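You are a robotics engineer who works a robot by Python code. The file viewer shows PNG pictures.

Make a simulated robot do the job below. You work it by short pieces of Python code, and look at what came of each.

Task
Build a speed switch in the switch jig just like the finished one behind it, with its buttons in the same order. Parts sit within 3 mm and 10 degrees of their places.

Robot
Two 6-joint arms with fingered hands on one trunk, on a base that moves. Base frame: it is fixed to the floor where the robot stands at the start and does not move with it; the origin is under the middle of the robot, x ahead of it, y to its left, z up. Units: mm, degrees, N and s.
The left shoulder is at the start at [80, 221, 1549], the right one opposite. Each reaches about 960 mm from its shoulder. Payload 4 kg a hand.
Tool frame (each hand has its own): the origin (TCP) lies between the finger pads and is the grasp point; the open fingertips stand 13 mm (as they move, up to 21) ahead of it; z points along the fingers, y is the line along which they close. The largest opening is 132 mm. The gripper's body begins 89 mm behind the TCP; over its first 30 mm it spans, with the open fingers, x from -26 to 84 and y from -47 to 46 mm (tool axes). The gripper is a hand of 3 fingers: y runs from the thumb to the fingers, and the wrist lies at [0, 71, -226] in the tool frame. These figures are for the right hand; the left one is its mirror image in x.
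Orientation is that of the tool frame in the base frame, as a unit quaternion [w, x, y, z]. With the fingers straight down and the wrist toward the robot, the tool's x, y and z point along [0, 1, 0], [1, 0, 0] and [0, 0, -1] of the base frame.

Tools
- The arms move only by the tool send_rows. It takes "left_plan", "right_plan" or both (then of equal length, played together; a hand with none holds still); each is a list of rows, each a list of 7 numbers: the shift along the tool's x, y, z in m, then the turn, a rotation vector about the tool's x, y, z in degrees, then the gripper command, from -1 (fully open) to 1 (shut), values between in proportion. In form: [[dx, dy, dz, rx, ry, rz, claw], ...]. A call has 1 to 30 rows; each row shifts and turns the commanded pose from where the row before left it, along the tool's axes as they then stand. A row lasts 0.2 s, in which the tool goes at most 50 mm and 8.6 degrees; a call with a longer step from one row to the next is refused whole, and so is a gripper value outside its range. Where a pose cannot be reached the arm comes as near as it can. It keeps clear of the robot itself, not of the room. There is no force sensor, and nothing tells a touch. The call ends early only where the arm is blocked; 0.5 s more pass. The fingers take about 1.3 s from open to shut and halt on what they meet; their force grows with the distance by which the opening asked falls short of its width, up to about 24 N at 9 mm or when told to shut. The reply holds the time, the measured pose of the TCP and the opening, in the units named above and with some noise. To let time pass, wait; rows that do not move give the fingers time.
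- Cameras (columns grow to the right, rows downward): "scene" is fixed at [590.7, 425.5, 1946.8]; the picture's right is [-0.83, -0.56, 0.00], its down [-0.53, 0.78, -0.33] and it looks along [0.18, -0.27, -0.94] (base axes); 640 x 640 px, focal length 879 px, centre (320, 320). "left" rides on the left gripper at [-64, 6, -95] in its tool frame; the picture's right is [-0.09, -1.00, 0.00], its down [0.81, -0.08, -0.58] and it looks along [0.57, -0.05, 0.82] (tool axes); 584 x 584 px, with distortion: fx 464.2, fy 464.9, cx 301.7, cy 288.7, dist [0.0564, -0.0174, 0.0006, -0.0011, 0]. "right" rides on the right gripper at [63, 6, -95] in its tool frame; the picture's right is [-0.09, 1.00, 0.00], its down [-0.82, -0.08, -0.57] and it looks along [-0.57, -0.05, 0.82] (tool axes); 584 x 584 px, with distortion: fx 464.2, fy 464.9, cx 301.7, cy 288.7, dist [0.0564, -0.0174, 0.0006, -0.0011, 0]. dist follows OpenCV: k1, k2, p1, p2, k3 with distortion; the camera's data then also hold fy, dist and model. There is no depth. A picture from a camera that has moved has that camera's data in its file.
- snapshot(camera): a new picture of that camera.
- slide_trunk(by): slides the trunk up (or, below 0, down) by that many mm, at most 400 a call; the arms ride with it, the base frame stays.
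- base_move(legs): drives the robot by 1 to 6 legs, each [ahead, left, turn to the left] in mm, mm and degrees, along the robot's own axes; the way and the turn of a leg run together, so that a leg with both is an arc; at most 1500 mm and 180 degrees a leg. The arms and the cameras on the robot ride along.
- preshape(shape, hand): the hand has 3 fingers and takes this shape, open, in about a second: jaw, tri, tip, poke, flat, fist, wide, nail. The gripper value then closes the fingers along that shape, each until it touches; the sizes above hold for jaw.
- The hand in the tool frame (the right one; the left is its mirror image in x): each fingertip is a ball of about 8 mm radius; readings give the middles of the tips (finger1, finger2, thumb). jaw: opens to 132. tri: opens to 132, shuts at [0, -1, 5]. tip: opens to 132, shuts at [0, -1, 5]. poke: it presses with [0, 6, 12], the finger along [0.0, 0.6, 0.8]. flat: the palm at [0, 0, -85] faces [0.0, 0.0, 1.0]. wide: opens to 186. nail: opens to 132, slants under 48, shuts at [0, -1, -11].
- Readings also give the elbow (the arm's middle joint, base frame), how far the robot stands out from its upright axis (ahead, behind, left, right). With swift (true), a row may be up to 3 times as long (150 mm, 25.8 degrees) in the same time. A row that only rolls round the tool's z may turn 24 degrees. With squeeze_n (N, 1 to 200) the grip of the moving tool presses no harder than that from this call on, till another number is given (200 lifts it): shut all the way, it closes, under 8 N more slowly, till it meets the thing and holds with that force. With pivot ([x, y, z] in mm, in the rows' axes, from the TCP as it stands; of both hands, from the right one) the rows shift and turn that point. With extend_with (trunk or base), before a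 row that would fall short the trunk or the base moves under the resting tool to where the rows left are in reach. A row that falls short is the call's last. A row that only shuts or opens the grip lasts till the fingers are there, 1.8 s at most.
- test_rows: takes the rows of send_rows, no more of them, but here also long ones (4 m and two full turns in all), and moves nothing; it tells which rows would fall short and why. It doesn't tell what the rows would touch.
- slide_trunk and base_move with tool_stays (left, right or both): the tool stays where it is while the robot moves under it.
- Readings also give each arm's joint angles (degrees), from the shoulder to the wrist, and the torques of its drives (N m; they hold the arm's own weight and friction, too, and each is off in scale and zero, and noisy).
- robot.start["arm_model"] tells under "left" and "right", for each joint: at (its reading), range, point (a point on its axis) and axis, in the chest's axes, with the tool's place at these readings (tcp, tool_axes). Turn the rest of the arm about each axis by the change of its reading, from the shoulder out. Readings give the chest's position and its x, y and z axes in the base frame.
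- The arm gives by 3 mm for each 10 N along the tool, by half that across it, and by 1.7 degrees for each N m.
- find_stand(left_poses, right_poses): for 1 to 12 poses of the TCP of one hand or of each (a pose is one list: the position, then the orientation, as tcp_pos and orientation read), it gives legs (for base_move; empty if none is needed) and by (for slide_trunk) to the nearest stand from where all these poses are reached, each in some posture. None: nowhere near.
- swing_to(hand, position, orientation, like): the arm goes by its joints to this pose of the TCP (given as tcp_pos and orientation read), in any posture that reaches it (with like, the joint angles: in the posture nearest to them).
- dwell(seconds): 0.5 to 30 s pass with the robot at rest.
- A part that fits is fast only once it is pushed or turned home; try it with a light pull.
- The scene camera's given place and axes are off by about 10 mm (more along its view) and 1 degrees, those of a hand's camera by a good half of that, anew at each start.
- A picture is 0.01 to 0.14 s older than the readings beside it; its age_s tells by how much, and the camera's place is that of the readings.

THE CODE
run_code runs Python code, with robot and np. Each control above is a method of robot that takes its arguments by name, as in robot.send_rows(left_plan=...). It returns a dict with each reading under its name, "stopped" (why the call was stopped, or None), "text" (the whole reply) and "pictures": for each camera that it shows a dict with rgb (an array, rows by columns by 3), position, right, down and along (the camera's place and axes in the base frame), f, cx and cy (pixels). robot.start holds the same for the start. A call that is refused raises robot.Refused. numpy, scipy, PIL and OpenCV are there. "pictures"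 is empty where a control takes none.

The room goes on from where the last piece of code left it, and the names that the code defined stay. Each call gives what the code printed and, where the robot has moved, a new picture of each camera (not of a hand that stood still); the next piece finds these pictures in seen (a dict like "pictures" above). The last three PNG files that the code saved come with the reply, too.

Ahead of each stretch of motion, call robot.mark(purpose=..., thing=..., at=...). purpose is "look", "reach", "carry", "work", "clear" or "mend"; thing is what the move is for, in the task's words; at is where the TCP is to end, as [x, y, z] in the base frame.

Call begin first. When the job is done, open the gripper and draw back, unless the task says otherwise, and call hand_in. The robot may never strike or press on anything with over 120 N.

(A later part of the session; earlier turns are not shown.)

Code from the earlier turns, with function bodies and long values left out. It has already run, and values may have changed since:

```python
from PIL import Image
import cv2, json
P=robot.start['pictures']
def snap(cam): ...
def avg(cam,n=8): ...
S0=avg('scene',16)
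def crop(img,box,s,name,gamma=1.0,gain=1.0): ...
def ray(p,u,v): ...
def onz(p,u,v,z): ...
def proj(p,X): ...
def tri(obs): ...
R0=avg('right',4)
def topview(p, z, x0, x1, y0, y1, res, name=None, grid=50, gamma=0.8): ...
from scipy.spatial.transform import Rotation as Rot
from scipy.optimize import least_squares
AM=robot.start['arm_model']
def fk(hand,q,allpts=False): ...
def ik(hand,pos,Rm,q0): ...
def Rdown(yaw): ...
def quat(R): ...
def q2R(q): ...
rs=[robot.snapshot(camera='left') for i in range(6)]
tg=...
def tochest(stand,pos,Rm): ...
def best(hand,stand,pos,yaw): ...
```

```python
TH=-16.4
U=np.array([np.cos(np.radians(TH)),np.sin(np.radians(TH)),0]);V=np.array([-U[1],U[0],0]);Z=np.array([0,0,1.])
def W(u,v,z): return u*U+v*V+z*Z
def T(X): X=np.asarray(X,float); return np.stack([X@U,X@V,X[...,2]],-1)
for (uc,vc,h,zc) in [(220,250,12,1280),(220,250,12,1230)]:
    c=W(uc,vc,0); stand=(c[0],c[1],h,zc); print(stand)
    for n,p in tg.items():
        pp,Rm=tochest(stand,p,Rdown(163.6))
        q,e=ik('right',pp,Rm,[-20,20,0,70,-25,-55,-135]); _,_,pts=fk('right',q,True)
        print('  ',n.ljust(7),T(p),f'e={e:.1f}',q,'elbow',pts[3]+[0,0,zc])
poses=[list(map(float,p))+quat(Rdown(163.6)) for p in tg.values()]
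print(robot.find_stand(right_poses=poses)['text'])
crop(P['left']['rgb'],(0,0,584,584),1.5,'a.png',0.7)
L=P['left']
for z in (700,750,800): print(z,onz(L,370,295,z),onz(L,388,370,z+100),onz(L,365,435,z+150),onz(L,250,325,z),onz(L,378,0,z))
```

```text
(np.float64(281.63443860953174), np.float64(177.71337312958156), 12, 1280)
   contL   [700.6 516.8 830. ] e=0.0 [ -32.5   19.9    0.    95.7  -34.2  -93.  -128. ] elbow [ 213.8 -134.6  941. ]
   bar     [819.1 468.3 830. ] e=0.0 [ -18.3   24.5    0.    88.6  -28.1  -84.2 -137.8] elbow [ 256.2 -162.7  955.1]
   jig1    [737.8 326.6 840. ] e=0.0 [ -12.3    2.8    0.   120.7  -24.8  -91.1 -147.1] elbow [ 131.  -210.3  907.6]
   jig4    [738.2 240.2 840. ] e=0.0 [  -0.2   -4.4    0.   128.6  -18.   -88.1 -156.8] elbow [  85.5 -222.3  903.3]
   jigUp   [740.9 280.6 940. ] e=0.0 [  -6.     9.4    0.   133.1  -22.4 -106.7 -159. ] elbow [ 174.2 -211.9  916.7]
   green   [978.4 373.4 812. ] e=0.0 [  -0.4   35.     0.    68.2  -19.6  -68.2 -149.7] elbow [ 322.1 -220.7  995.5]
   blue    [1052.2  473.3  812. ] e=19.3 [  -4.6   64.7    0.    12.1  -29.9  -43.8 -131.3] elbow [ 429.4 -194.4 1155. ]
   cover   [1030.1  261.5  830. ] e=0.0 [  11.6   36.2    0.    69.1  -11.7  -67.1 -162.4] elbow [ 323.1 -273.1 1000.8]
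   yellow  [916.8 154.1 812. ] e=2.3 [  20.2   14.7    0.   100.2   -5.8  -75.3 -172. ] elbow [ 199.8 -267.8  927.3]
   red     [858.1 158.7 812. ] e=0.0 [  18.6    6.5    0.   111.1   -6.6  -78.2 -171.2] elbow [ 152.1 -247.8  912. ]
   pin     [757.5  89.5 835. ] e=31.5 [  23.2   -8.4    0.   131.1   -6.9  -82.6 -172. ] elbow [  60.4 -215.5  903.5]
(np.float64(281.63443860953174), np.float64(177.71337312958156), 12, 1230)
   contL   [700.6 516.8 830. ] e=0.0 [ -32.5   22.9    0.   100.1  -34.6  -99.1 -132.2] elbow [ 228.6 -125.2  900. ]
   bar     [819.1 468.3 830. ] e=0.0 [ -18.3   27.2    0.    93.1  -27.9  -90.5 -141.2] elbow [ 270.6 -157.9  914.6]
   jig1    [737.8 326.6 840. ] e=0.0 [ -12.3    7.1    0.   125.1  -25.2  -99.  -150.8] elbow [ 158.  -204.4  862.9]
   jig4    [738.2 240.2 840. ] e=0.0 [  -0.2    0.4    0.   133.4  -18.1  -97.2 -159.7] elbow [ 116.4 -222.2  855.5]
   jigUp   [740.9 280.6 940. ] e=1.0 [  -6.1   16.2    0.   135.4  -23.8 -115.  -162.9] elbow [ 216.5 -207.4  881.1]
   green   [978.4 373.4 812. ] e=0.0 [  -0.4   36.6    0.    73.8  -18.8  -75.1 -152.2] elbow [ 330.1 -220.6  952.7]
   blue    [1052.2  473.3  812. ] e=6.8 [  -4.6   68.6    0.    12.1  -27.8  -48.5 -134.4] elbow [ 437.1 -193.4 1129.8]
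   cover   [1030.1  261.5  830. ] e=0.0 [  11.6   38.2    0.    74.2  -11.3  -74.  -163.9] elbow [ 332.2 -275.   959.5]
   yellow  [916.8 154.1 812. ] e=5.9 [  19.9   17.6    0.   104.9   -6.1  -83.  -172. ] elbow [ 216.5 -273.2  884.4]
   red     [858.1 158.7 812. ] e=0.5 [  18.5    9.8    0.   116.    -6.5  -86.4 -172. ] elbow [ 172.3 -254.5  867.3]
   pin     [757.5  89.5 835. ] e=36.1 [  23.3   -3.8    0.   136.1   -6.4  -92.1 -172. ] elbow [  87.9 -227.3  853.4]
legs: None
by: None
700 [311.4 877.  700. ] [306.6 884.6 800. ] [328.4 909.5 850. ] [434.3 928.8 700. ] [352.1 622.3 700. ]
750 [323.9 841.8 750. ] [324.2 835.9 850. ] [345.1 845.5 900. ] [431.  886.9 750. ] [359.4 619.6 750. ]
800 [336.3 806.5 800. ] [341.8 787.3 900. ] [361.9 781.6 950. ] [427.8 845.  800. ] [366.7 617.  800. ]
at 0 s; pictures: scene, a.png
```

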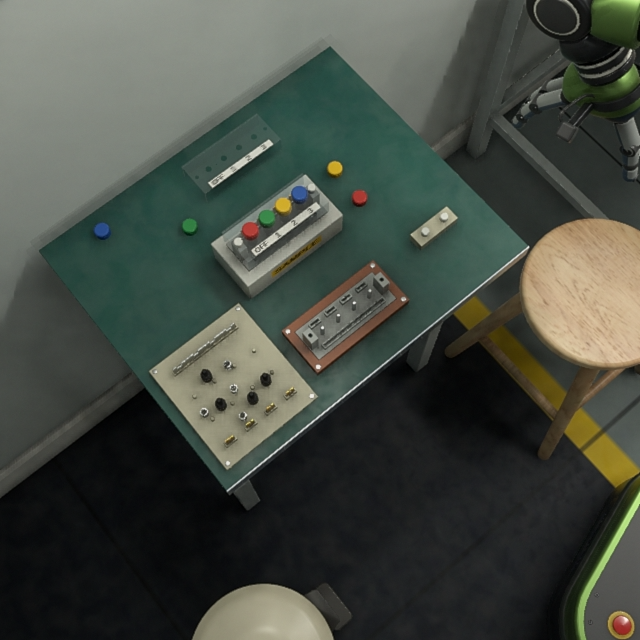

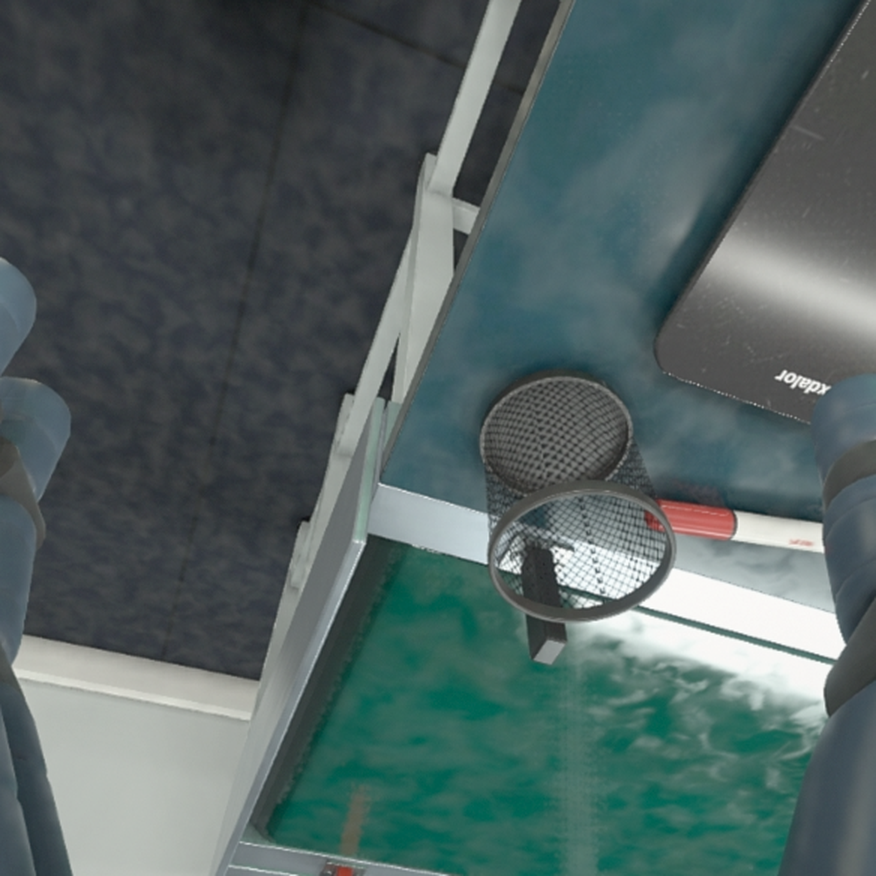

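```python
def camof(hand,pos,Rm):
    p=P[hand]; r0=robot.start; R0_=q2R(r0[hand+'_orientation']); t0=np.array(r0[hand+'_tcp_pos'])
    c={k:v for k,v in p.items() if k!='rgb'}
    c['position']=np.array(pos)+Rm@R0_.T@(p['position']-t0)
    for k in ('right','down','along'): c[k]=Rm@R0_.T@p[k]
    return c
pts=np.array([(275,335,750),(330,520,750),(360,620,750),(200,220,200),(300,450,0),(543,377,20),(100,400,750)],float)
res=[]
for pos in [(450,330,1130),(500,350,1100),(450,400,1100),(520,420,1150)]:
  for yaw in (60,75,90,105,120):
    for tilt in (0,15,30):
        Rm=Rot.from_euler('y',-tilt,degrees=True).as_matrix()@Rdown(yaw)
        c=camof('left',pos,Rm); uv=proj(c,pts)
        n=((uv>20)&(uv<564)).all(1)
        pp,Rc=tochest((0,0,0,1549),pos,Rm)
        q,e=ik('left',pp,Rc,[20,10,0,90,-40,-90,-120])
        if e<1 and n.sum()>=5: print(pos,yaw,tilt,n.astype(int),q)
stand=(281.6,177.7,12,1350)
pp,Rc=tochest(stand,W(740,230,1000),Rdown(163.6)); print(pp,ik('right',pp,Rc,[-20,20,0,70,-25,-55,-135]))
```

```text
(450, 330, 1130) 90 30 [1 1 0 1 1 1 0] [  34.8   -4.3    0.   126.8 -125.5  113.7 -108.5]
(450, 330, 1130) 105 30 [1 0 0 1 1 1 1] [  36.1   -7.2    0.   128.  -123.1  104.3  -98.3]
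(500, 350, 1100) 90 30 [1 1 0 1 1 1 0] [  32.9    1.5    0.   114.9 -127.9  108.8 -112.6]
(500, 350, 1100) 105 15 [1 1 0 1 1 1 1] [  29.8    6.9    0.   111.6 -130.5  109.4  -88.8]
(450, 400, 1100) 105 30 [1 1 0 1 1 1 0] [  45.4   -2.1    0.   117.3 -121.4  108.4 -107.8]
(520, 420, 1150) 105 30 [1 1 0 1 1 1 0] [  40.5   10.2    0.   111.5 -121.2  108.   -99.6]
[ 447.9 -264.9 -350. ] (array([   1.6,    4.7,    0. ,  137. ,  -17.5, -104.4, -163.4]), np.float64(3.825805818401894e-13))
at 0 s; pictures: none, as the robot has not moved
```

```python
for pos,yaw,tilt in [((500,350,1100),105,15),((480,380,1080),105,15),((480,380,1080),90,25),((470,380,1050),100,15)]:
    Rm=Rot.from_euler('y',-tilt,degrees=True).as_matrix()@Rdown(yaw)
    c=camof('left',pos,Rm); uv=proj(c,pts)
    pp,Rc=tochest((0,0,0,1549),pos,Rm)
    print(pos,yaw,tilt,ik('left',pp,Rc,[30,5,0,110,50,-105,80]),uv.round().tolist())
def mkrows(p0,R0,way,step=40,astep=7.5):
    # way: list of (pos,R,claw,[step]) ; returns rows (relative, tool axes)
    rows=[];p=np.array(p0,float);R=R0.copy()
    for w in way:
        p1,R1,g=np.array(w[0],float),w[1],w[2]; st=w[3] if len(w)>3 else step
        rv=Rot.from_matrix(R.T@R1).as_rotvec()
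        n=max(1,int(np.ceil(max(np.linalg.norm(p1-p)/st,np.degrees(np.linalg.norm(rv))/astep)-1e-6)))
        dp=(p1-p)/n; dR=Rot.from_rotvec(rv/n).as_matrix()
        for i in range(n):
            rows.append([*(R.T@dp/1000),*np.degrees(rv/n),float(g)]); R=R@dR
        p=p1
    return [[float(x) for x in r] for r in rows]
st=robot.start
RL=Rot.from_euler('y',-15,degrees=True).as_matrix()@Rdown(100)
rowsL=mkrows(st['left_tcp_pos'],q2R(st['left_orientation']),[((470,380,1050),RL,-1)])
print(len(rowsL),robot.test_rows(left_plan=rowsL)['text'])
```

```text
(500, 350, 1100) 105 15 (array([  29.8,    6.9,    0. ,  111.7,   49.5, -109.4,   91.2]), np.float64(3.916733705660459e-13)) [[218.0, 357.0], [48.0, 261.0], [-66.0, 198.0], [277.0, 279.0], [200.0, 190.0], [257.0, 102.0], [121.0, 469.0]]
(480, 380, 1080) 105 15 (array([  34.9,    5.7,    0. ,  109.6,   49.8, -110.8,   85.4]), np.float64(4.3555671907068333e-13)) [[250.0, 358.0], [77.0, 258.0], [-40.0, 191.0], [293.0, 278.0], [213.0, 188.0], [272.0, 98.0], [148.0, 474.0]]
(480, 380, 1080) 90 25 (array([  36.9,    3.2,    0. ,  111.1,   50.7, -113.8,   65.8]), np.float64(3.4356453712502555e-13)) [[317.0, 428.0], [134.0, 364.0], [26.0, 327.0], [348.0, 345.0], [254.0, 279.0], [289.0, 185.0], [241.0, 579.0]]
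(470, 380, 1050) 100 15 (array([  35.4,    4. ,    0. ,  106.7,   48. , -111.3,   77.3]), np.float64(4.606604358725357e-13)) [[276.0, 366.0], [88.0, 274.0], [-36.0, 214.0], [315.0, 278.0], [228.0, 192.0], [281.0, 96.0], [179.0, 494.0]]
14 left hand would fall short: row 1, 2, 3, 4, 5, 6, 7, 8, 9, 10, 11, 12, 13, 14 (row 1: joint 5 at its end (1 is at the shoulder); short by 18.0 mm and 6.0 degrees; another posture of the arm reaches the last pose; with extend_with the robot looks for a place from which the rows are in reach)
left fingertips at the last pose, as now bent (base frame): [[469.0, 454.0, 1047.0], [446.0, 450.0, 1041.0], [482.0, 305.0, 1052.0]]
at 0 s; pictures: scene
```

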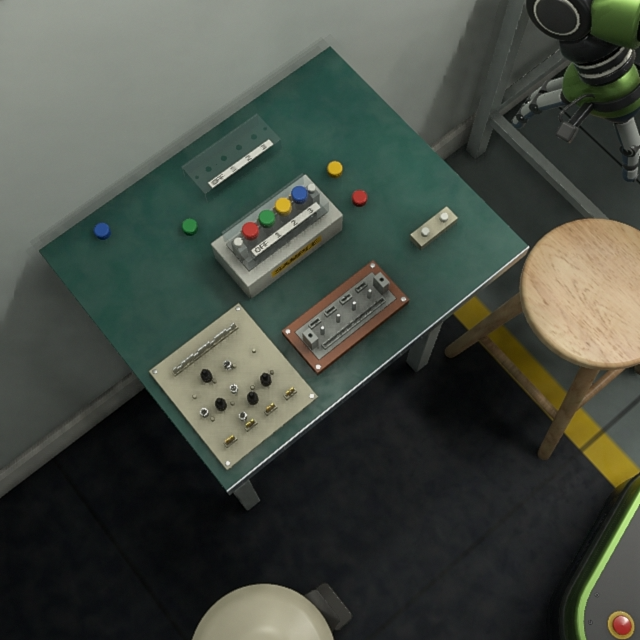

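```python
q0=np.array(st['left_joint angles']); q1=np.array([35.4,4,0,106.7,48,-111.3,77.3])
for s in np.linspace(0,1,6): print(fk('left',q0+(q1-q0)*s)[0]+[5,2,1549])
robot.mark(purpose='clear',thing='left arm tucked in for the drive to the switch jig',at=[470,380,1050])
r=robot.swing_to(hand='left',position=[470,380,1050],orientation=quat(RL),like=[float(x) for x in q1])
print(r['text'])
```

```text
[ 401.3  664.  1000.4]
[454.5 637.9 990.9]
[487.6 598.9 995.7]
[ 500.6  543.8 1007.1]
[ 496.2  470.8 1023.7]
[ 475.2  381.8 1050.2]
time: 3.8
left_tcp_pos: [469.4, 379.9, 1048.2]
left_orientation: [0.131, -0.085, 0.988, -0.014]
left_grip_width: 132.1
left_shape: jaw
left_fingertips: [[-12.0, 74.0, 4.0], [11.0, 74.5, 5.8], [0.1, -74.9, 4.0]]
left_joint angles: [36.0, 3.2, 0.0, 108.3, 48.6, -112.0, 77.3]
left_joint torques: [1.26, 8.29, -1.03, 9.39, 0.58, 0.17, -0.12]
left_elbow: [127.7, 255.2, 1174.0]
right_tcp_pos: [650.0, -201.5, 994.8]
right_orientation: [-0.001, 0.707, 0.707, -0.002]
right_grip_width: 132.1
right_shape: jaw
right_fingertips: [[11.7, 74.0, 5.5], [-12.3, 74.0, 5.3], [-0.4, -75.7, 4.2]]
right_joint angles: [-1.7, 51.8, 0.0, 23.5, 1.1, -115.3, 1.8]
right_joint torques: [3.67, 22.47, 1.79, 3.67, -0.26, -0.28, 0.14]
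right_elbow: [397.6, -211.8, 1345.5]
trunk travel left (down, up): [-801.0, 39.0]
robot x, y, heading: [3.5, 0.5, 0.1]
stands out: [778.0, 290.0, 516.0, 294.0]
chest position: [3.1, 0.1, 1548.4]
chest axes: [[1.0, 0.0, -0.0029], [0.0, 1.0, -0.0005], [0.0029, 0.0005, 1.0]]
at 4 s; pictures: scene, left
```

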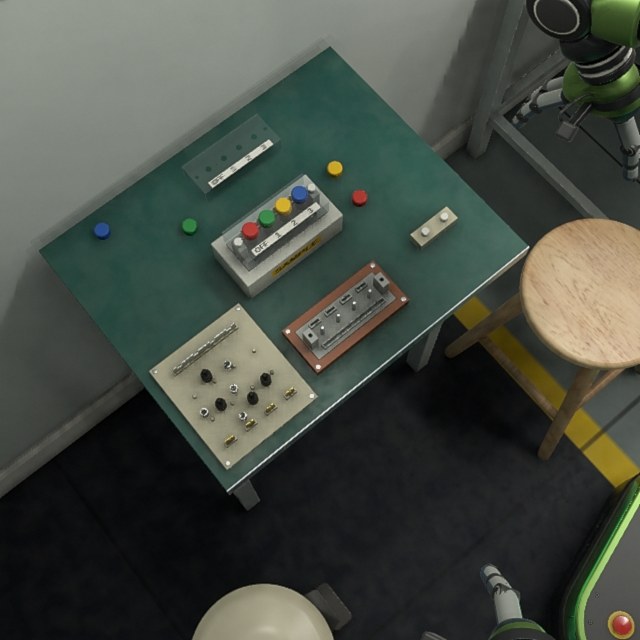

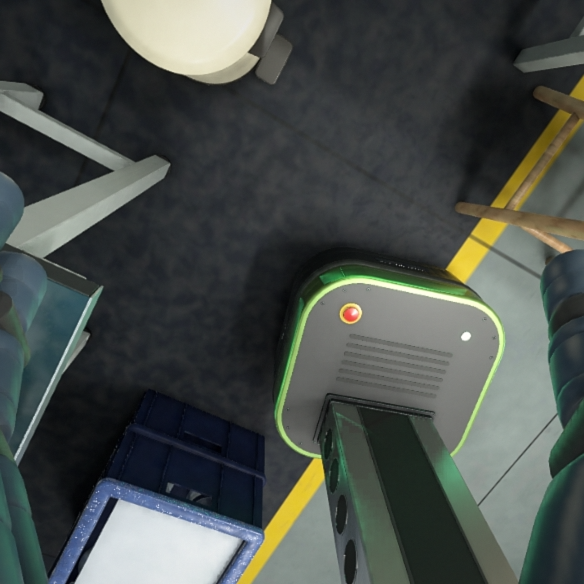

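```python
L1=seen['left']
for n,(u,v,z) in {'deskcorner750':(102,287,750),'deskcorner700':(102,287,700),'deskleg':(167,170,0),'stoolfoot':(457,208,0),'stool2':(535,92,0),'pedal1':(275,85,20),'pedal2':(292,44,20),'crate':(148,391,0),'crate2':(264,437,0)}.items():
    X=onz(L1,u,v,z); print(n,X,T(X))
print(tri([(L1,351,313),(S0,592,625)]))
print(tri([(L1,460,208),(S0,545,454)]))
print(tri([(L1,292,44),(S0,327,584)]))
_=topview(L1,0,-500,900,-500,900,1.4,'a.png',grid=100,gamma=0.6)
_=topview(L1,270,-400,400,-400,400,1.0,'b.png',grid=100,gamma=0.6)
```

```text
deskcorner750 [324.8 505.4 750. ] [168.9 576.5 750. ]
deskcorner700 [302.7 518.8 700. ] [143.9 583.1 700. ]
deskleg [322.4 593.8   0. ] [141.6 660.6   0. ]
stoolfoot [ 406.5 -126.     0. ] [425.6  -6.1   0. ]
stool2 [ 704.2 -204.7    0. ] [733.3   2.4   0. ]
pedal1 [565.9 389.2  20. ] [432.9 533.2  20. ]
pedal2 [653.1 372.   20. ] [521.5 541.3  20. ]
crate [-289.9  550.3    0. ] [-433.4  446.1    0. ]
crate2 [-379.6  197.1    0. ] [-419.8   81.9    0. ]
(array([213.7, 169.1, 387.8]), [1.1691610907681904, 1.1691610907681331])
(array([ 384. , -181.9,  -97.5]), [16.38382184926702, 16.38382184926696])
(array([619.4, 367.8, 293.8]), [10.19268897304018, 10.192688973040225])
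at 4 s; pictures: a.png, b.png
```

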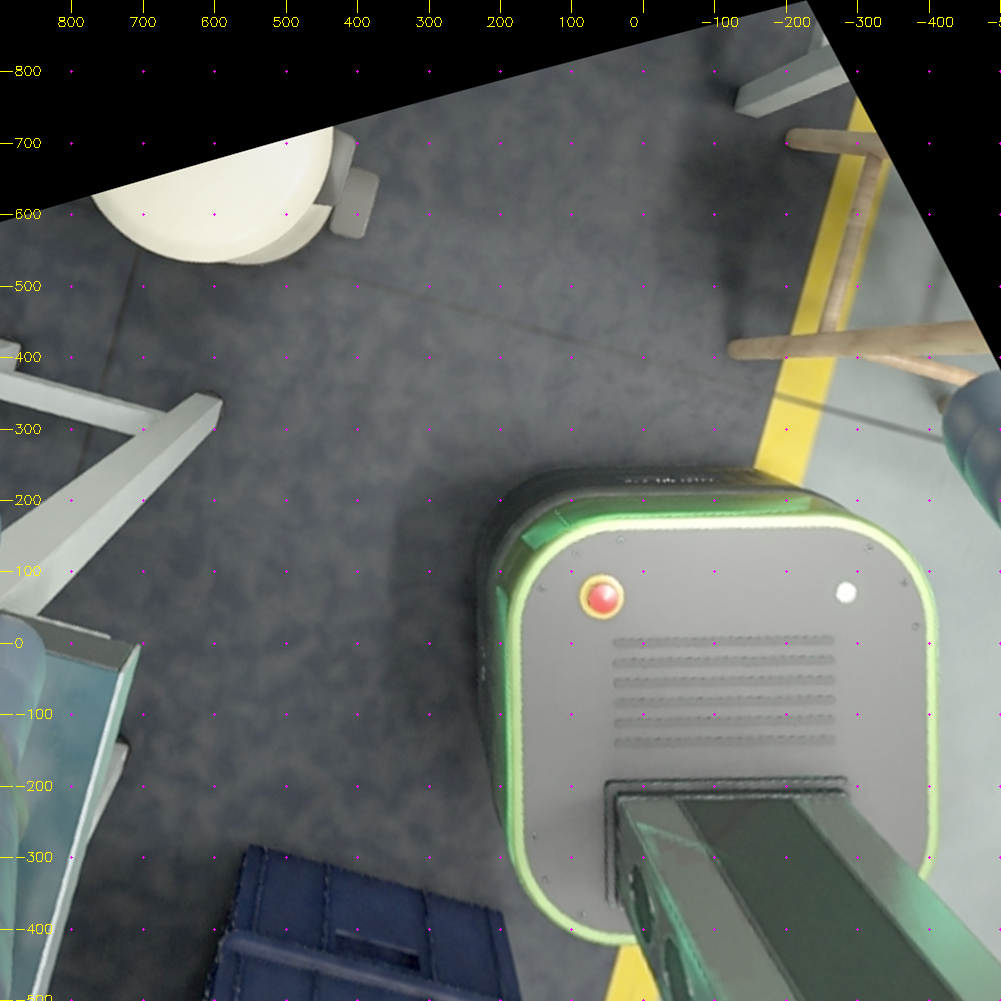

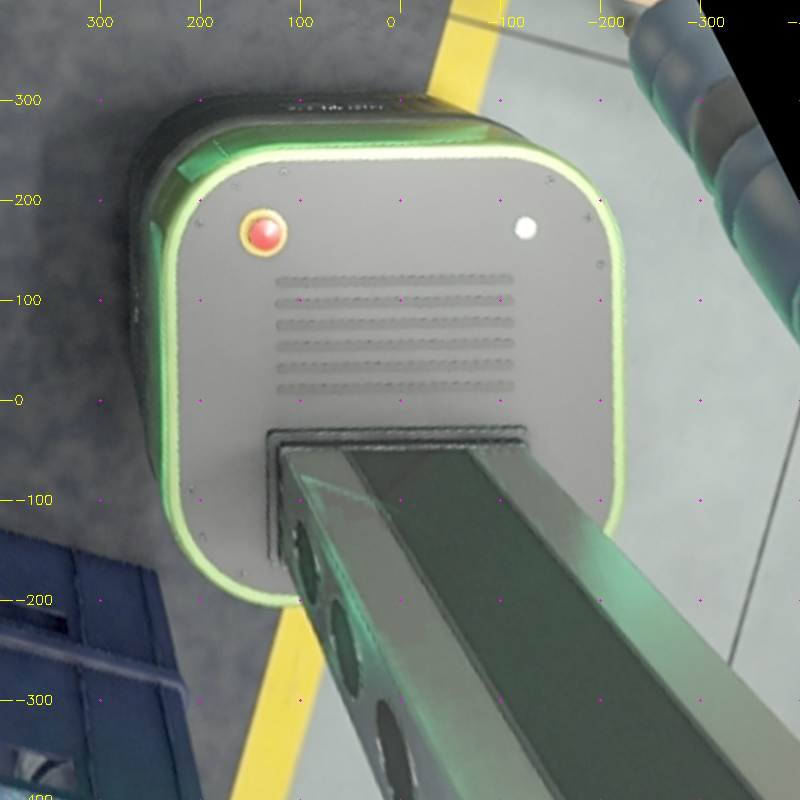

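```python
c=W(235,248,0); hd=10.0; print(c)
stand=(c[0],c[1],hd,1380)
look1=W(790,150,1030); 
pp,Rc=tochest(stand,look1,Rdown(150)); q1,e=ik('right',pp,Rc,[-20,20,0,70,-25,-55,-135]); print(pp,q1,e)
q0=np.array(r['right_joint angles'])
for s in np.linspace(0,1,6): print(fk('right',q0+(q1-q0)*s)[0]+[5,2,1549])
pos=pp+[3.5,0.5,1549]
robot.mark(purpose='reach',thing='parts of the speed switch',at=[float(x) for x in look1])
r=robot.swing_to(hand='right',position=[float(x) for x in pos],orientation=quat(Rc),like=[float(x) for x in q1])
print(r['text'])
```

```text
[295.5 171.6   0. ]
[ 453.5 -334.6 -350. ] [  11.6    7.4    0.   133.6  -18.5 -103.9 -162.1] 8.080350338492862e-13
[ 650.1 -201.5  999.8]
[ 686.  -194.8 1022.1]
[ 674.1 -202.1 1063. ]
[ 622.8 -228.3 1105.7]
[ 547.3 -273.9 1147.6]
[ 458.5 -332.6 1199. ]
time: 8.2
left_tcp_pos: [469.3, 379.6, 1048.4]
left_orientation: [0.131, -0.085, 0.988, -0.013]
left_grip_width: 132.1
left_shape: jaw
left_fingertips: [[-12.0, 74.0, 4.0], [11.0, 74.5, 5.8], [0.1, -74.9, 4.0]]
left_joint angles: [35.9, 3.3, 0.0, 108.1, 48.5, -112.0, 77.3]
left_joint torques: [1.1, 8.69, -1.71, 8.61, 0.48, 0.24, -0.21]
left_elbow: [126.6, 256.7, 1178.9]
right_tcp_pos: [456.9, -334.9, 1198.4]
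right_orientation: [-0.003, -0.423, 0.906, -0.002]
right_grip_width: 132.1
right_shape: jaw
right_fingertips: [[11.7, 74.0, 5.5], [-12.3, 74.0, 5.3], [-0.4, -75.7, 4.2]]
right_joint angles: [11.7, 7.2, 0.0, 134.2, -18.5, -104.1, -162.5]
right_joint torques: [3.36, 9.21, 2.64, 4.34, -0.51, 0.56, 0.14]
right_elbow: [162.6, -236.7, 1181.2]
trunk travel left (down, up): [-801.0, 39.0]
robot x, y, heading: [3.5, 0.5, 0.1]
stands out: [529.0, 290.0, 515.0, 403.0]
chest position: [2.3, -0.2, 1549.0]
chest axes: [[1.0, 0.0, -0.0019], [0.0, 1.0, -0.0002], [0.0019, 0.0002, 1.0]]
at 8 s; pictures: scene, right
```

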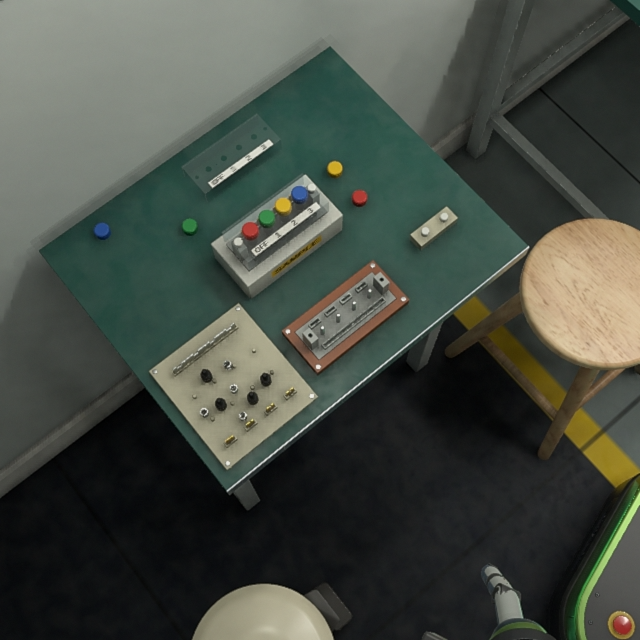

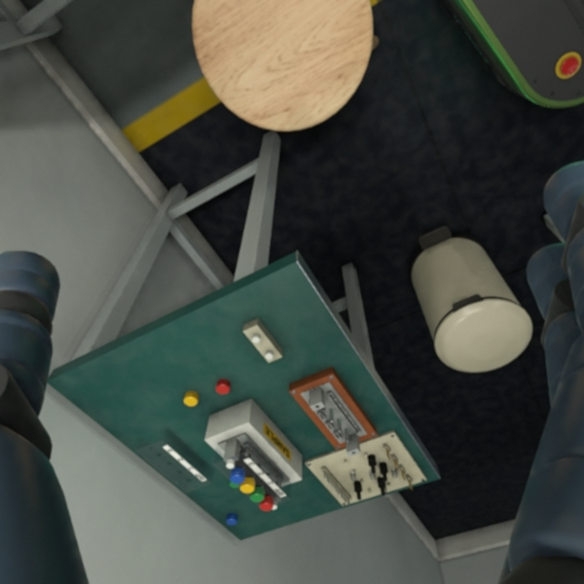

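```python
V0=avg('right',4); V0['tcp']=np.array(r['right_tcp_pos']); V0['R']=q2R(r['right_orientation'])
print(tri([(V0,297,251),(S0,528,248)]),tri([(V0,440,479),(S0,226,492)]),tri([(V0,240,540),(S0,40,249)]),tri([(V0,48,376),(S0,330,46)]))
r=robot.base_move(legs=[[110,125,0],[185,30,10]])
print(r['text'])
```

```text
(array([ 629.9, -171.4,  780.8]), [0.43590895258634427, 0.43590895258665174]) (array([787.8, 355.2, 782.5]), [1.2411412277883977, 1.2411412277882887]) (array([1207.6,  226.9,  789. ]), [2.7584970227909604, 2.758497022791251]) (array([1052.8, -289.8,  788.2]), [6.2344009538343705, 6.234400953834316])
time: 11.5
left_tcp_pos: [690.8, 629.7, 1049.5]
left_orientation: [0.13, -0.169, 0.977, -0.001]
left_grip_width: 132.1
left_shape: jaw
left_fingertips: [[-12.0, 74.0, 4.0], [11.0, 74.5, 5.8], [0.1, -74.9, 4.0]]
left_joint angles: [35.8, 3.4, 0.0, 108.0, 48.5, -112.0, 77.4]
left_joint torques: [0.93, 8.25, -1.07, 9.19, 0.59, 0.06, -0.22]
left_elbow: [376.2, 447.6, 1175.3]
right_tcp_pos: [799.5, -75.9, 1197.4]
right_orientation: [-0.003, -0.499, 0.867, 0.0]
right_grip_width: 132.1
right_shape: jaw
right_fingertips: [[11.7, 74.0, 5.5], [-12.3, 74.0, 5.3], [-0.4, -75.7, 4.2]]
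right_joint angles: [11.7, 7.3, 0.0, 134.1, -18.4, -104.1, -162.5]
right_joint torques: [4.02, 9.21, 1.37, 4.62, -0.32, 0.69, 0.23]
right_elbow: [492.8, -30.7, 1183.9]
trunk travel left (down, up): [-801.0, 39.0]
robot x, y, heading: [291.5, 175.5, 9.6]
stands out: [532.0, 290.0, 516.0, 403.0]
chest position: [296.1, 177.0, 1547.5]
chest axes: [[0.9853, 0.1708, -0.0036], [-0.1708, 0.9853, -0.0006], [0.0035, 0.0013, 1.0]]
at 11 s; pictures: scene, right, left
```

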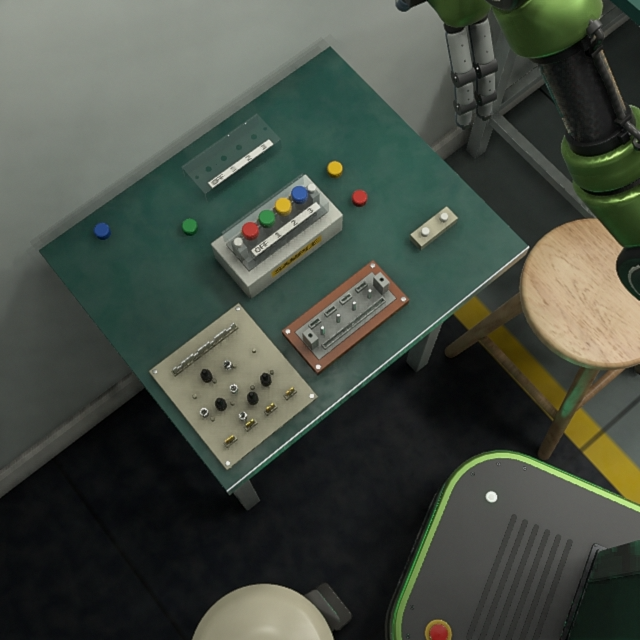

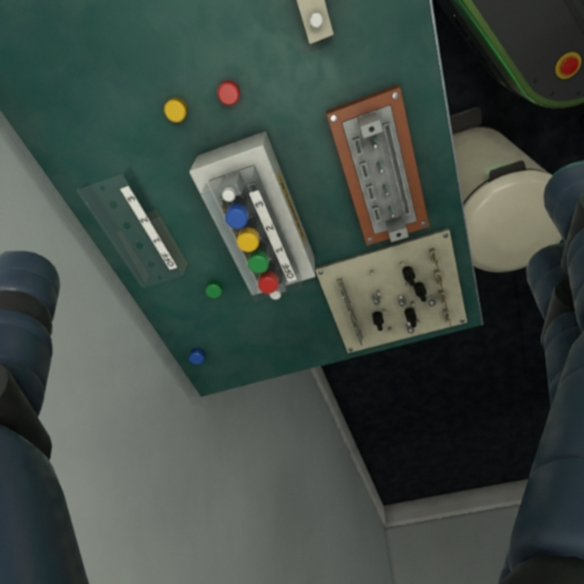

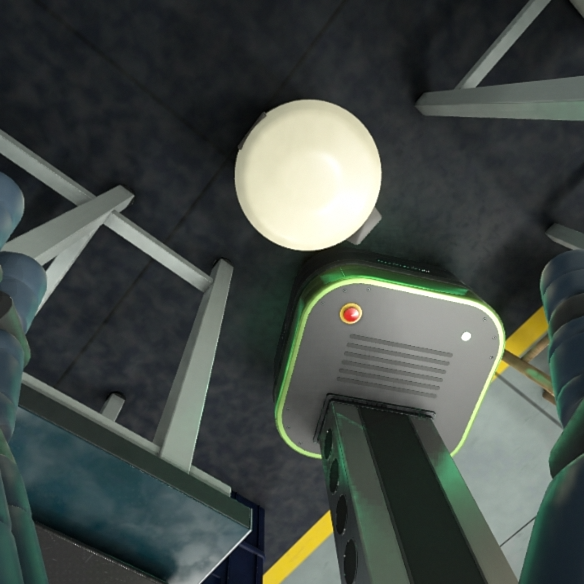

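```python
VIEWS={}
def view(name,n=4):
    p=avg('right',n); p['tcp']=np.array(r['right_tcp_pos']); p['R']=q2R(r['right_orientation']); p['tips']=np.array(r['right_fingertips']); VIEWS[name]=p; return p
VIEWS['V0']=V0
V1=view('V1')
robot.mark(purpose='reach',thing='parts of the speed switch',at=[799,-76,1000])
r=robot.slide_trunk(by=-200)
def show():
    R=q2R(r['right_orientation'])
    print('t',r['time'],'stop',r['stopped'],'uvz',T(r['right_tcp_pos']),'yaw %.1f'%np.degrees(np.arctan2(R[1,1],R[0,1])),'zdir',(T(R[:,2])*57.3),'w',r['right_grip_width'],r['right_fingertips'],'q',r['right_joint angles'],'tq',r['right_joint torques'],'chest',r['chest position'])
show()
V2=view('V2')
crop(V2['rgb'],(0,0,584,584),2,'a.png',0.75)
```

```text
t 14.3 stop None uvz [ 787.7  152.8 1000.2] yaw 149.8 zdir [  0.1  -0.4 -57.3] w 132.1 [[11.7, 74.0, 5.5], [-12.3, 74.0, 5.3], [-0.4, -75.7, 4.2]] q [11.8, 7.5, 0.0, 134.1, -18.4, -104.3, -162.6] tq [3.25, 10.87, 0.76, 4.61, -0.52, 0.61, 0.1] chest [292.9, 175.9, 1349.2]
at 14 s; pictures: scene, right, left, a.png
```

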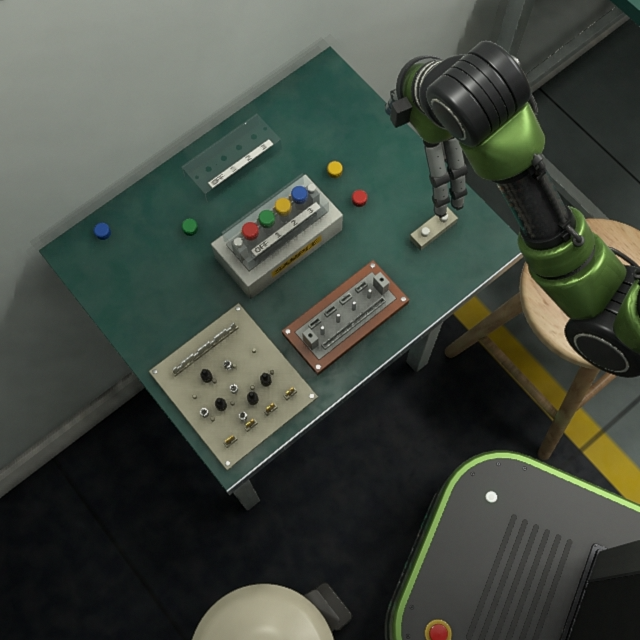

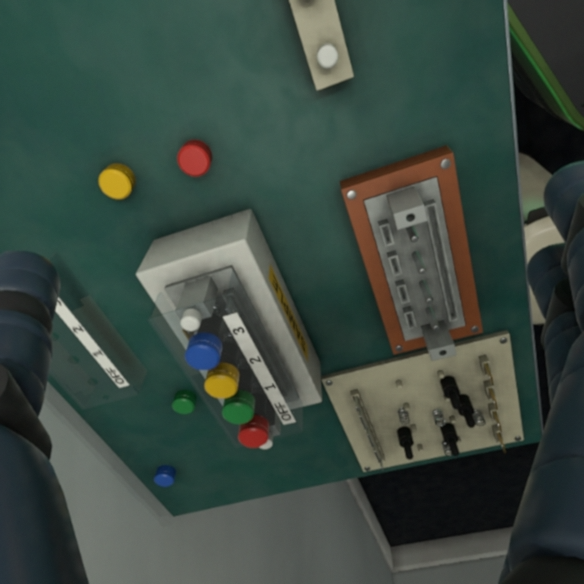

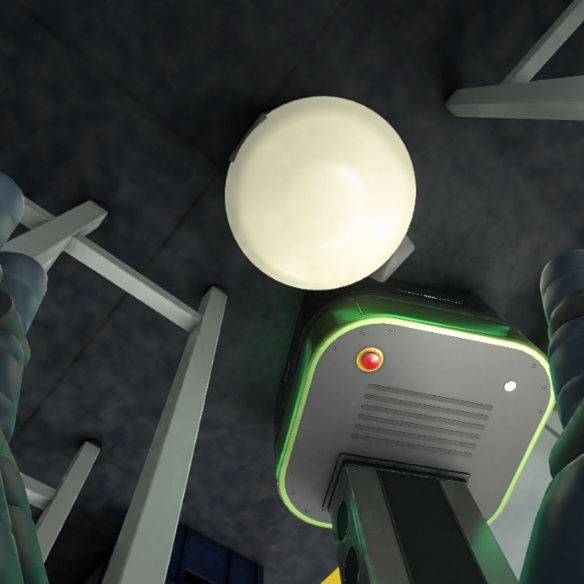

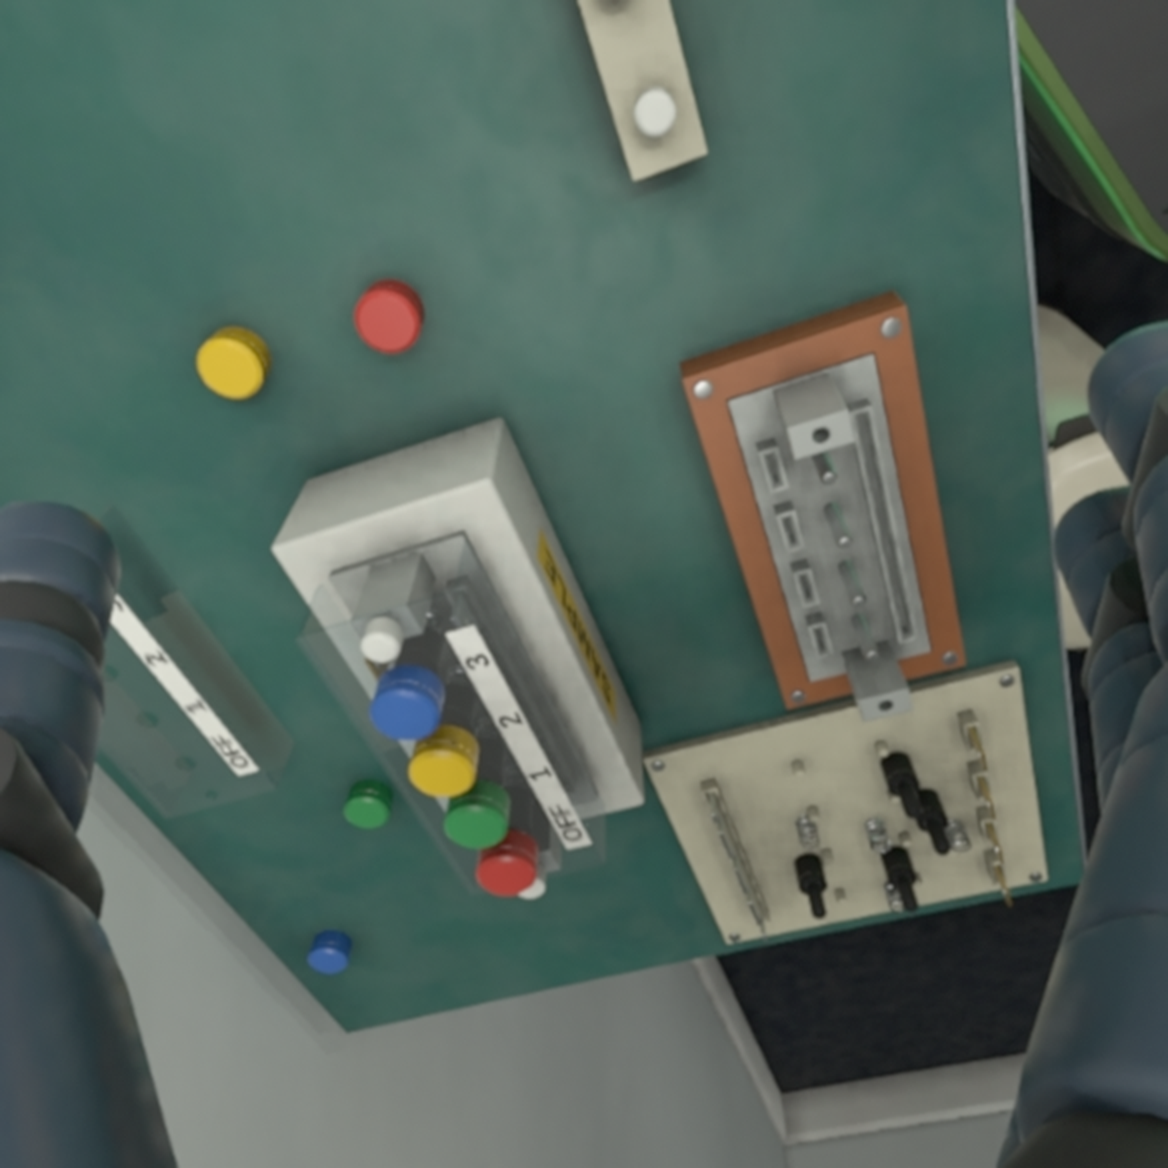

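```python
def zoom(p,box,s,name,gamma=0.75,gain=1.0,marks=None,grid=20,sharp=0.0):
    a=p['rgb'].astype(np.float32)
    if sharp: a=a+sharp*(a-cv2.GaussianBlur(a,(0,0),1.2))
    a=(np.clip(a*gain,0,255)/255)**gamma*255
    x0,y0,x1,y1=box
    M=np.array([[s,0,-x0*s],[0,s,-y0*s]],float)
    im=cv2.warpAffine(a,M,(int((x1-x0)*s),int((y1-y0)*s)),flags=cv2.INTER_CUBIC)
    im=np.clip(im,0,255).astype(np.uint8).copy()
    if grid:
        for gx in range(int(np.ceil(x0/grid))*grid,int(x1),grid):
            c=int(round((gx-x0)*s)); cv2.line(im,(c,0),(c,8),(255,255,0),1); cv2.putText(im,str(gx),(c-12,22),0,0.4,(255,255,0),1)
        for gy in range(int(np.ceil(y0/grid))*grid,int(y1),grid):
            c=int(round((gy-y0)*s)); cv2.line(im,(0,c),(8,c),(255,255,0),1); cv2.putText(im,str(gy),(10,c+4),0,0.4,(255,255,0),1)
    if marks is not None:
        for m in marks:
            m=np.atleast_2d(m); q=np.round((m-[x0,y0])*s*16).astype(np.int32)
            if len(m)==1: cv2.circle(im,tuple(int(x) for x in q[0]),32,(255,0,255),-1,cv2.LINE_AA,4)
            else: cv2.polylines(im,[q],False,(255,0,255),1,cv2.LINE_AA,4)
    if name: Image.fromarray(im).save(name)
    return im
zoom(V2,(130,230,330,460),5,'a.png',sharp=1.5,gamma=0.6)
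zoom(V2,(310,130,550,480),3.5,'b.png',sharp=1)
zoom(V1,(300,0,500,370),3.5,'c.png',sharp=1);
```

```text
at 14 s; pictures: a.png, b.png, c.png
```

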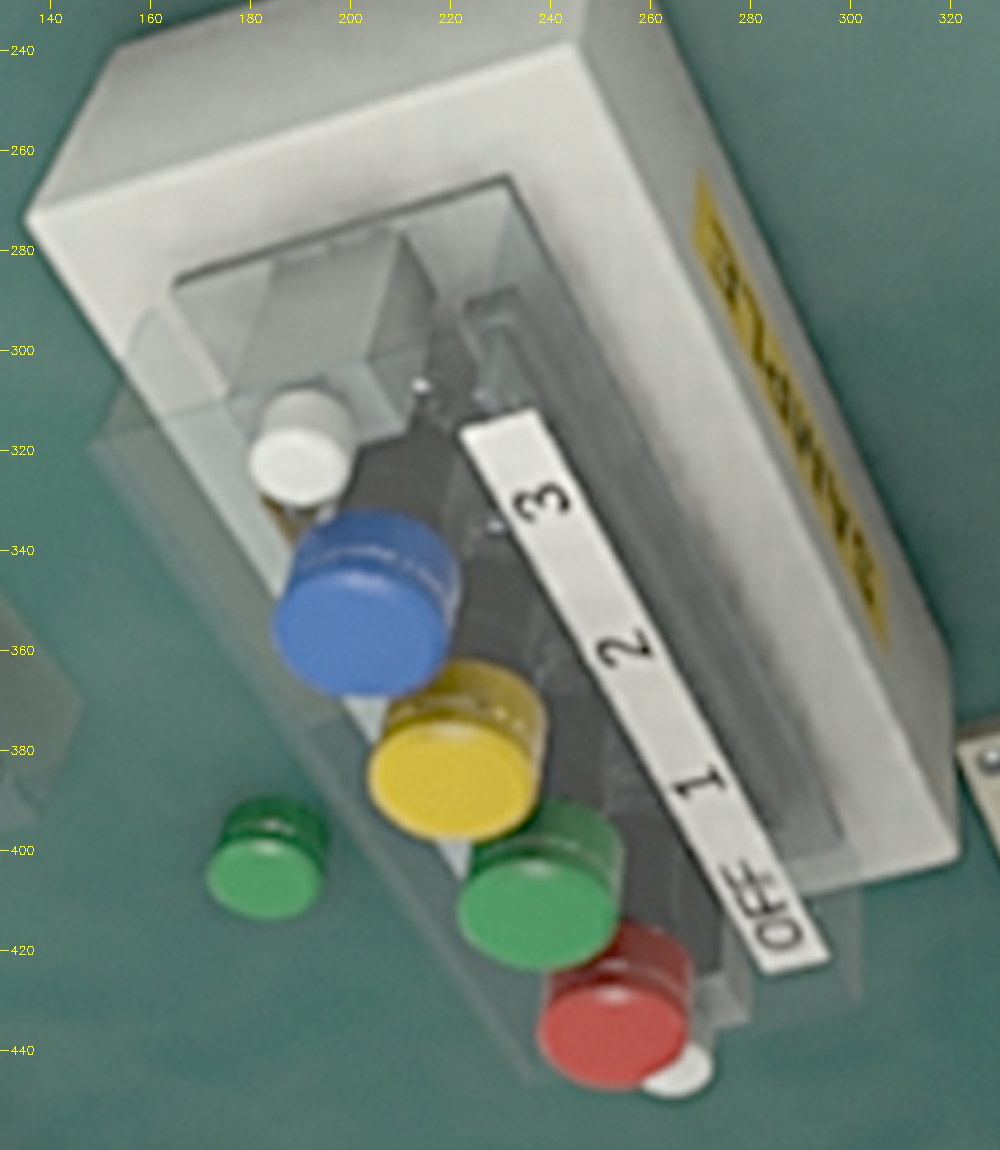

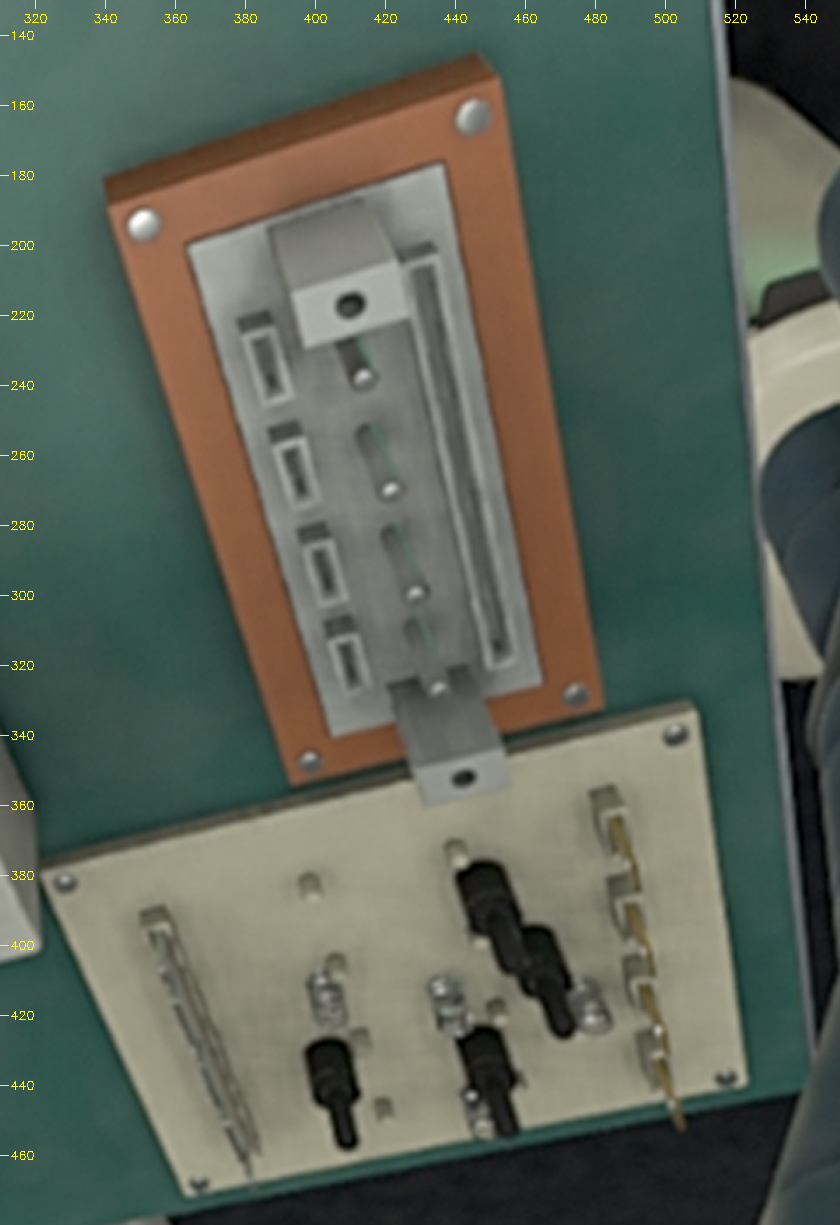

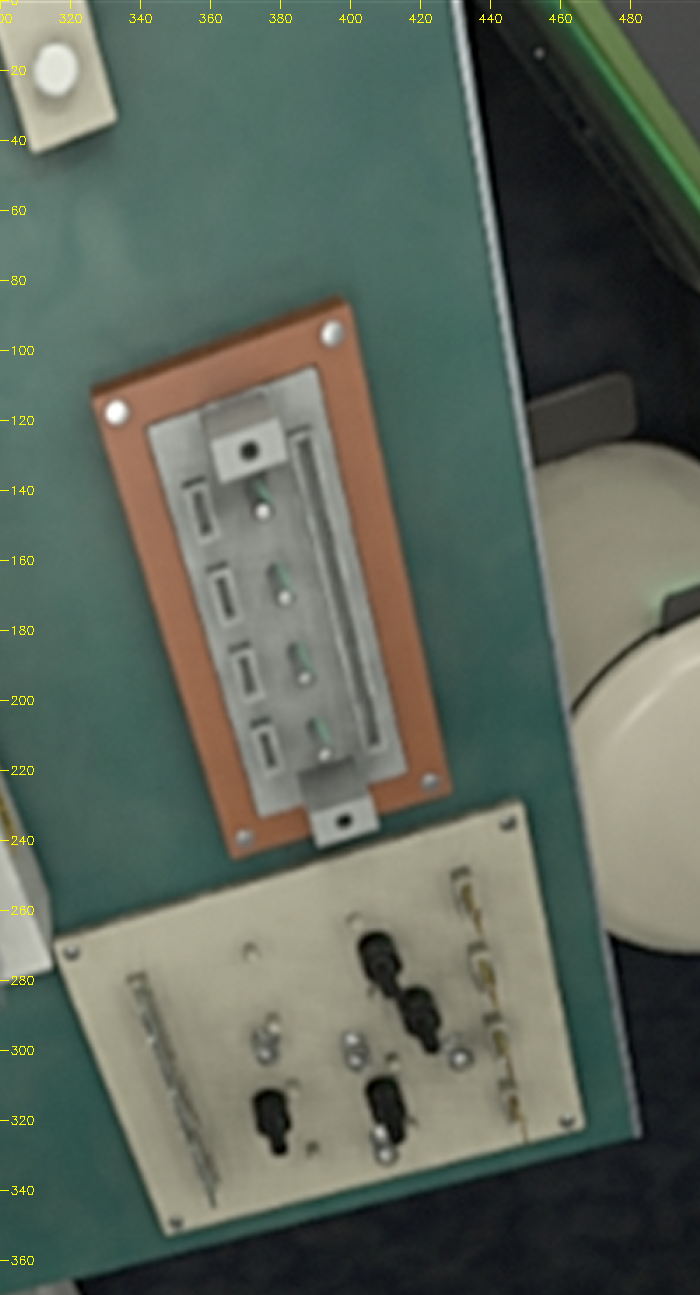

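```python
def sa(x,y): return (170+x/5-.4,100+y/5-.4)
def sb(x,y): return (140+x/5-.4,290+y/5-.4)
def sc_(x,y): return (270+x/5-.4,190+y/5-.4)
def v2(x,y): return (310+x/3.5,130+y/3.5)
def v1(x,y): return (300+x/3.5,y/3.5)
VIEWS['S']=S0
OBS={
'jsFR':{'S':sc_(667,546),'V2':v2(473,117),'V1':v1(331,333)},
'jsBR':{'S':sc_(513,378),'V2':v2(143,226),'V1':v1(116,412)},
'jsBL':{'S':sc_(90,707),'V2':v2(309,763),'V1':v1(244,838)},
'jsFL':{'S':sc_(241,884),'V2':v2(576,695),'V1':v1(430,782)},
'hR':{'S':sc_(559,447),'V2':v2(350,304),'V1':v1(249,450)},
'hL':{'S':sc_(201,726),'V2':v2(463,778),'V1':v1(344,820)},
'p4':{'S':sc_(499,503),'V2':v2(364,376),'V1':v1(262,510)},
'p3':{'S':sc_(422,564),'V2':v2(390,489),'V1':v1(284,596)},
'p2':{'S':sc_(342,626),'V2':v2(415,593),'V1':v1(304,677)},
'p1':{'S':sc_(262,688),'V2':v2(438,688),'V1':v1(324,753)},
'tsFR':{'S':sb(859,531),'V2':v2(675,735),'V1':v1(507,823)},
'tsBR':{'S':sb(489,94),'V2':v2(65,883),'V1':v1(71,953)},
'tsBL':{'S':sb(75,409),'V2':v2(198,1186),'V1':v1(176,1224)},
'tsFL':{'S':sb(440,866),'V2':v2(725,1079),'V1':v1(567,1123)},
}
for n,o in OBS.items():
    X,e=tri([(VIEWS[k],*uv) for k,uv in o.items()]); X2,e2=tri([(VIEWS[k],*uv) for k,uv in o.items() if k!='S']); print(n,T(X),np.array(e),T(X2),np.array(e2))
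print('sample blue top',T(tri([(S0,*sa(646,468)),(V2,202.5,355.5)])[0]))
print('plunger top',T(tri([(S0,160+735/7,310+460/7),(V2,*v2(518,965))])[0]))
```

```text
jsFR [712.6 218.3 808.7] [10.5  3.8  6.8] [716.2 223.4 801.9] [1.4 1.4]
jsBR [775.1 217.9 814. ] [8.5 2.1 6.5] [779.5 226.2 795.8] [1.7 1.7]
jsBL [775.5 367.1 805.4] [6.2 1.5 5.5] [778.6 378.4 792.2] [1.5 1.5]
jsFL [711.9 368.  802.7] [7.6 2.2 5.9] [713.7 377.9 791.9] [1.5 1.5]
hR [743.9 231.  841.7] [8.7 2.7 6.4] [746.8 239.9 825.9] [1.4 1.4]
hL [743.9 353.7 835.4] [6.3 1.9 5.4] [745.9 365.  822.9] [1.4 1.4]
p4 [744.  251.2 832.7] [8.3 2.4 6.3] [746.7 260.2 817.8] [1.6 1.6]
p3 [744.  278.1 831.2] [7.9 2.3 6.2] [746.6 287.8 817. ] [1.5 1.5]
p2 [744.1 305.5 829.7] [7.4 1.9 5.9] [746.6 315.  817.4] [1.6 1.6]
p1 [744.1 332.9 828.4] [6.8 1.8 5.6] [746.4 342.5 817.1] [1.5 1.5]
tsFR [688.5 399.  790.9] [8.  2.5 5.8] [690.2 408.1 782. ] [1.4 1.4]
tsBR [846.5 397.7 796.2] [4.  1.7 5.3] [852.2 413.3 778. ] [1.7 1.7]
tsBL [847.1 539.9 792.2] [3.4 1.5 4.4] [851.3 555.2 779.8] [1.5 1.5]
tsFL [688.  540.8 788.6] [6.4 1.9 5.1] [689.  552.8 779.7] [1.3 1.3]
sample blue top [883.  249.2 897. ]
plunger top [738.9 431.1 820.9]
at 14 s; pictures: none, as the robot has not moved
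```

```python
YAW=163.6
def cur(): return np.array(r['right_tcp_pos']),q2R(r['right_orientation'])
CMD={'p':None,'R':None}
def go(way,step=40,astep=7.5,test=False,base='meas',**kw):
    global r
    p0,R0_=cur() if (base=='meas' or CMD['p'] is None) else (CMD['p'],CMD['R'])
    rows=mkrows(p0,R0_,way,step,astep)
    if test:
        t=robot.test_rows(right_plan=rows)['text']; print(len(rows),t); return rows
    r=robot.send_rows(right_plan=rows,**kw)
    CMD['p'],CMD['R']=np.array(way[-1][0],float),way[-1][1]
    show(); p,R=cur()
    print('  err uvz',np.round(T(p-CMD['p']),2),'rot',np.round(T(np.degrees(Rot.from_matrix(R@CMD['R'].T).as_rotvec())),2))
    return r
robot.mark(purpose='reach',thing='contacts on the parts tray',at=[float(x) for x in W(746,280,900)])
r=robot.preshape(shape='tip',hand='right'); show()
np.set_printoptions(precision=2,suppress=True,linewidth=170)
go([(W(746,280,900),Rdown(YAW),0.0)])
V3=view('V3')
zoom(V3,(0,0,584,584),2,'a.png',grid=50,sharp=1);
```

```text
t 15.2 stop None uvz [787.8 152.9 999.5] yaw 149.8 zdir [  0.1  -0.4 -57.3] w 132.1 [[11.7, 74.0, 5.5], [-12.3, 74.0, 5.3], [-0.4, -75.7, 4.2]] q [11.8, 7.4, 0.0, 134.0, -18.4, -104.1, -162.5] tq [3.5, 8.92, 1.17, 4.27, -0.42, 0.82, 0.24] chest [292.4, 174.9, 1349.1]
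t 16.8 stop None uvz [744.86 281.04 898.8 ] yaw 163.6 zdir [  0.16   0.02 -57.3 ] w 64.2 [[12.2, 40.4, 4.6], [-12.4, 40.1, 5.2], [0.5, -40.4, 3.8]] q [-8.9, -1.9, 0.0, 124.6, -21.7, -88.1, -150.9] tq [4.51, 7.8, 2.02, 5.65, -0.48, 0.52, 0.1] chest [292.3, 175.1, 1349.1]
  err uvz [-1.14  1.04 -1.2 ] rot [ 0.02 -0.16 -0.02]
at 17 s; pictures: scene, right, a.png
```

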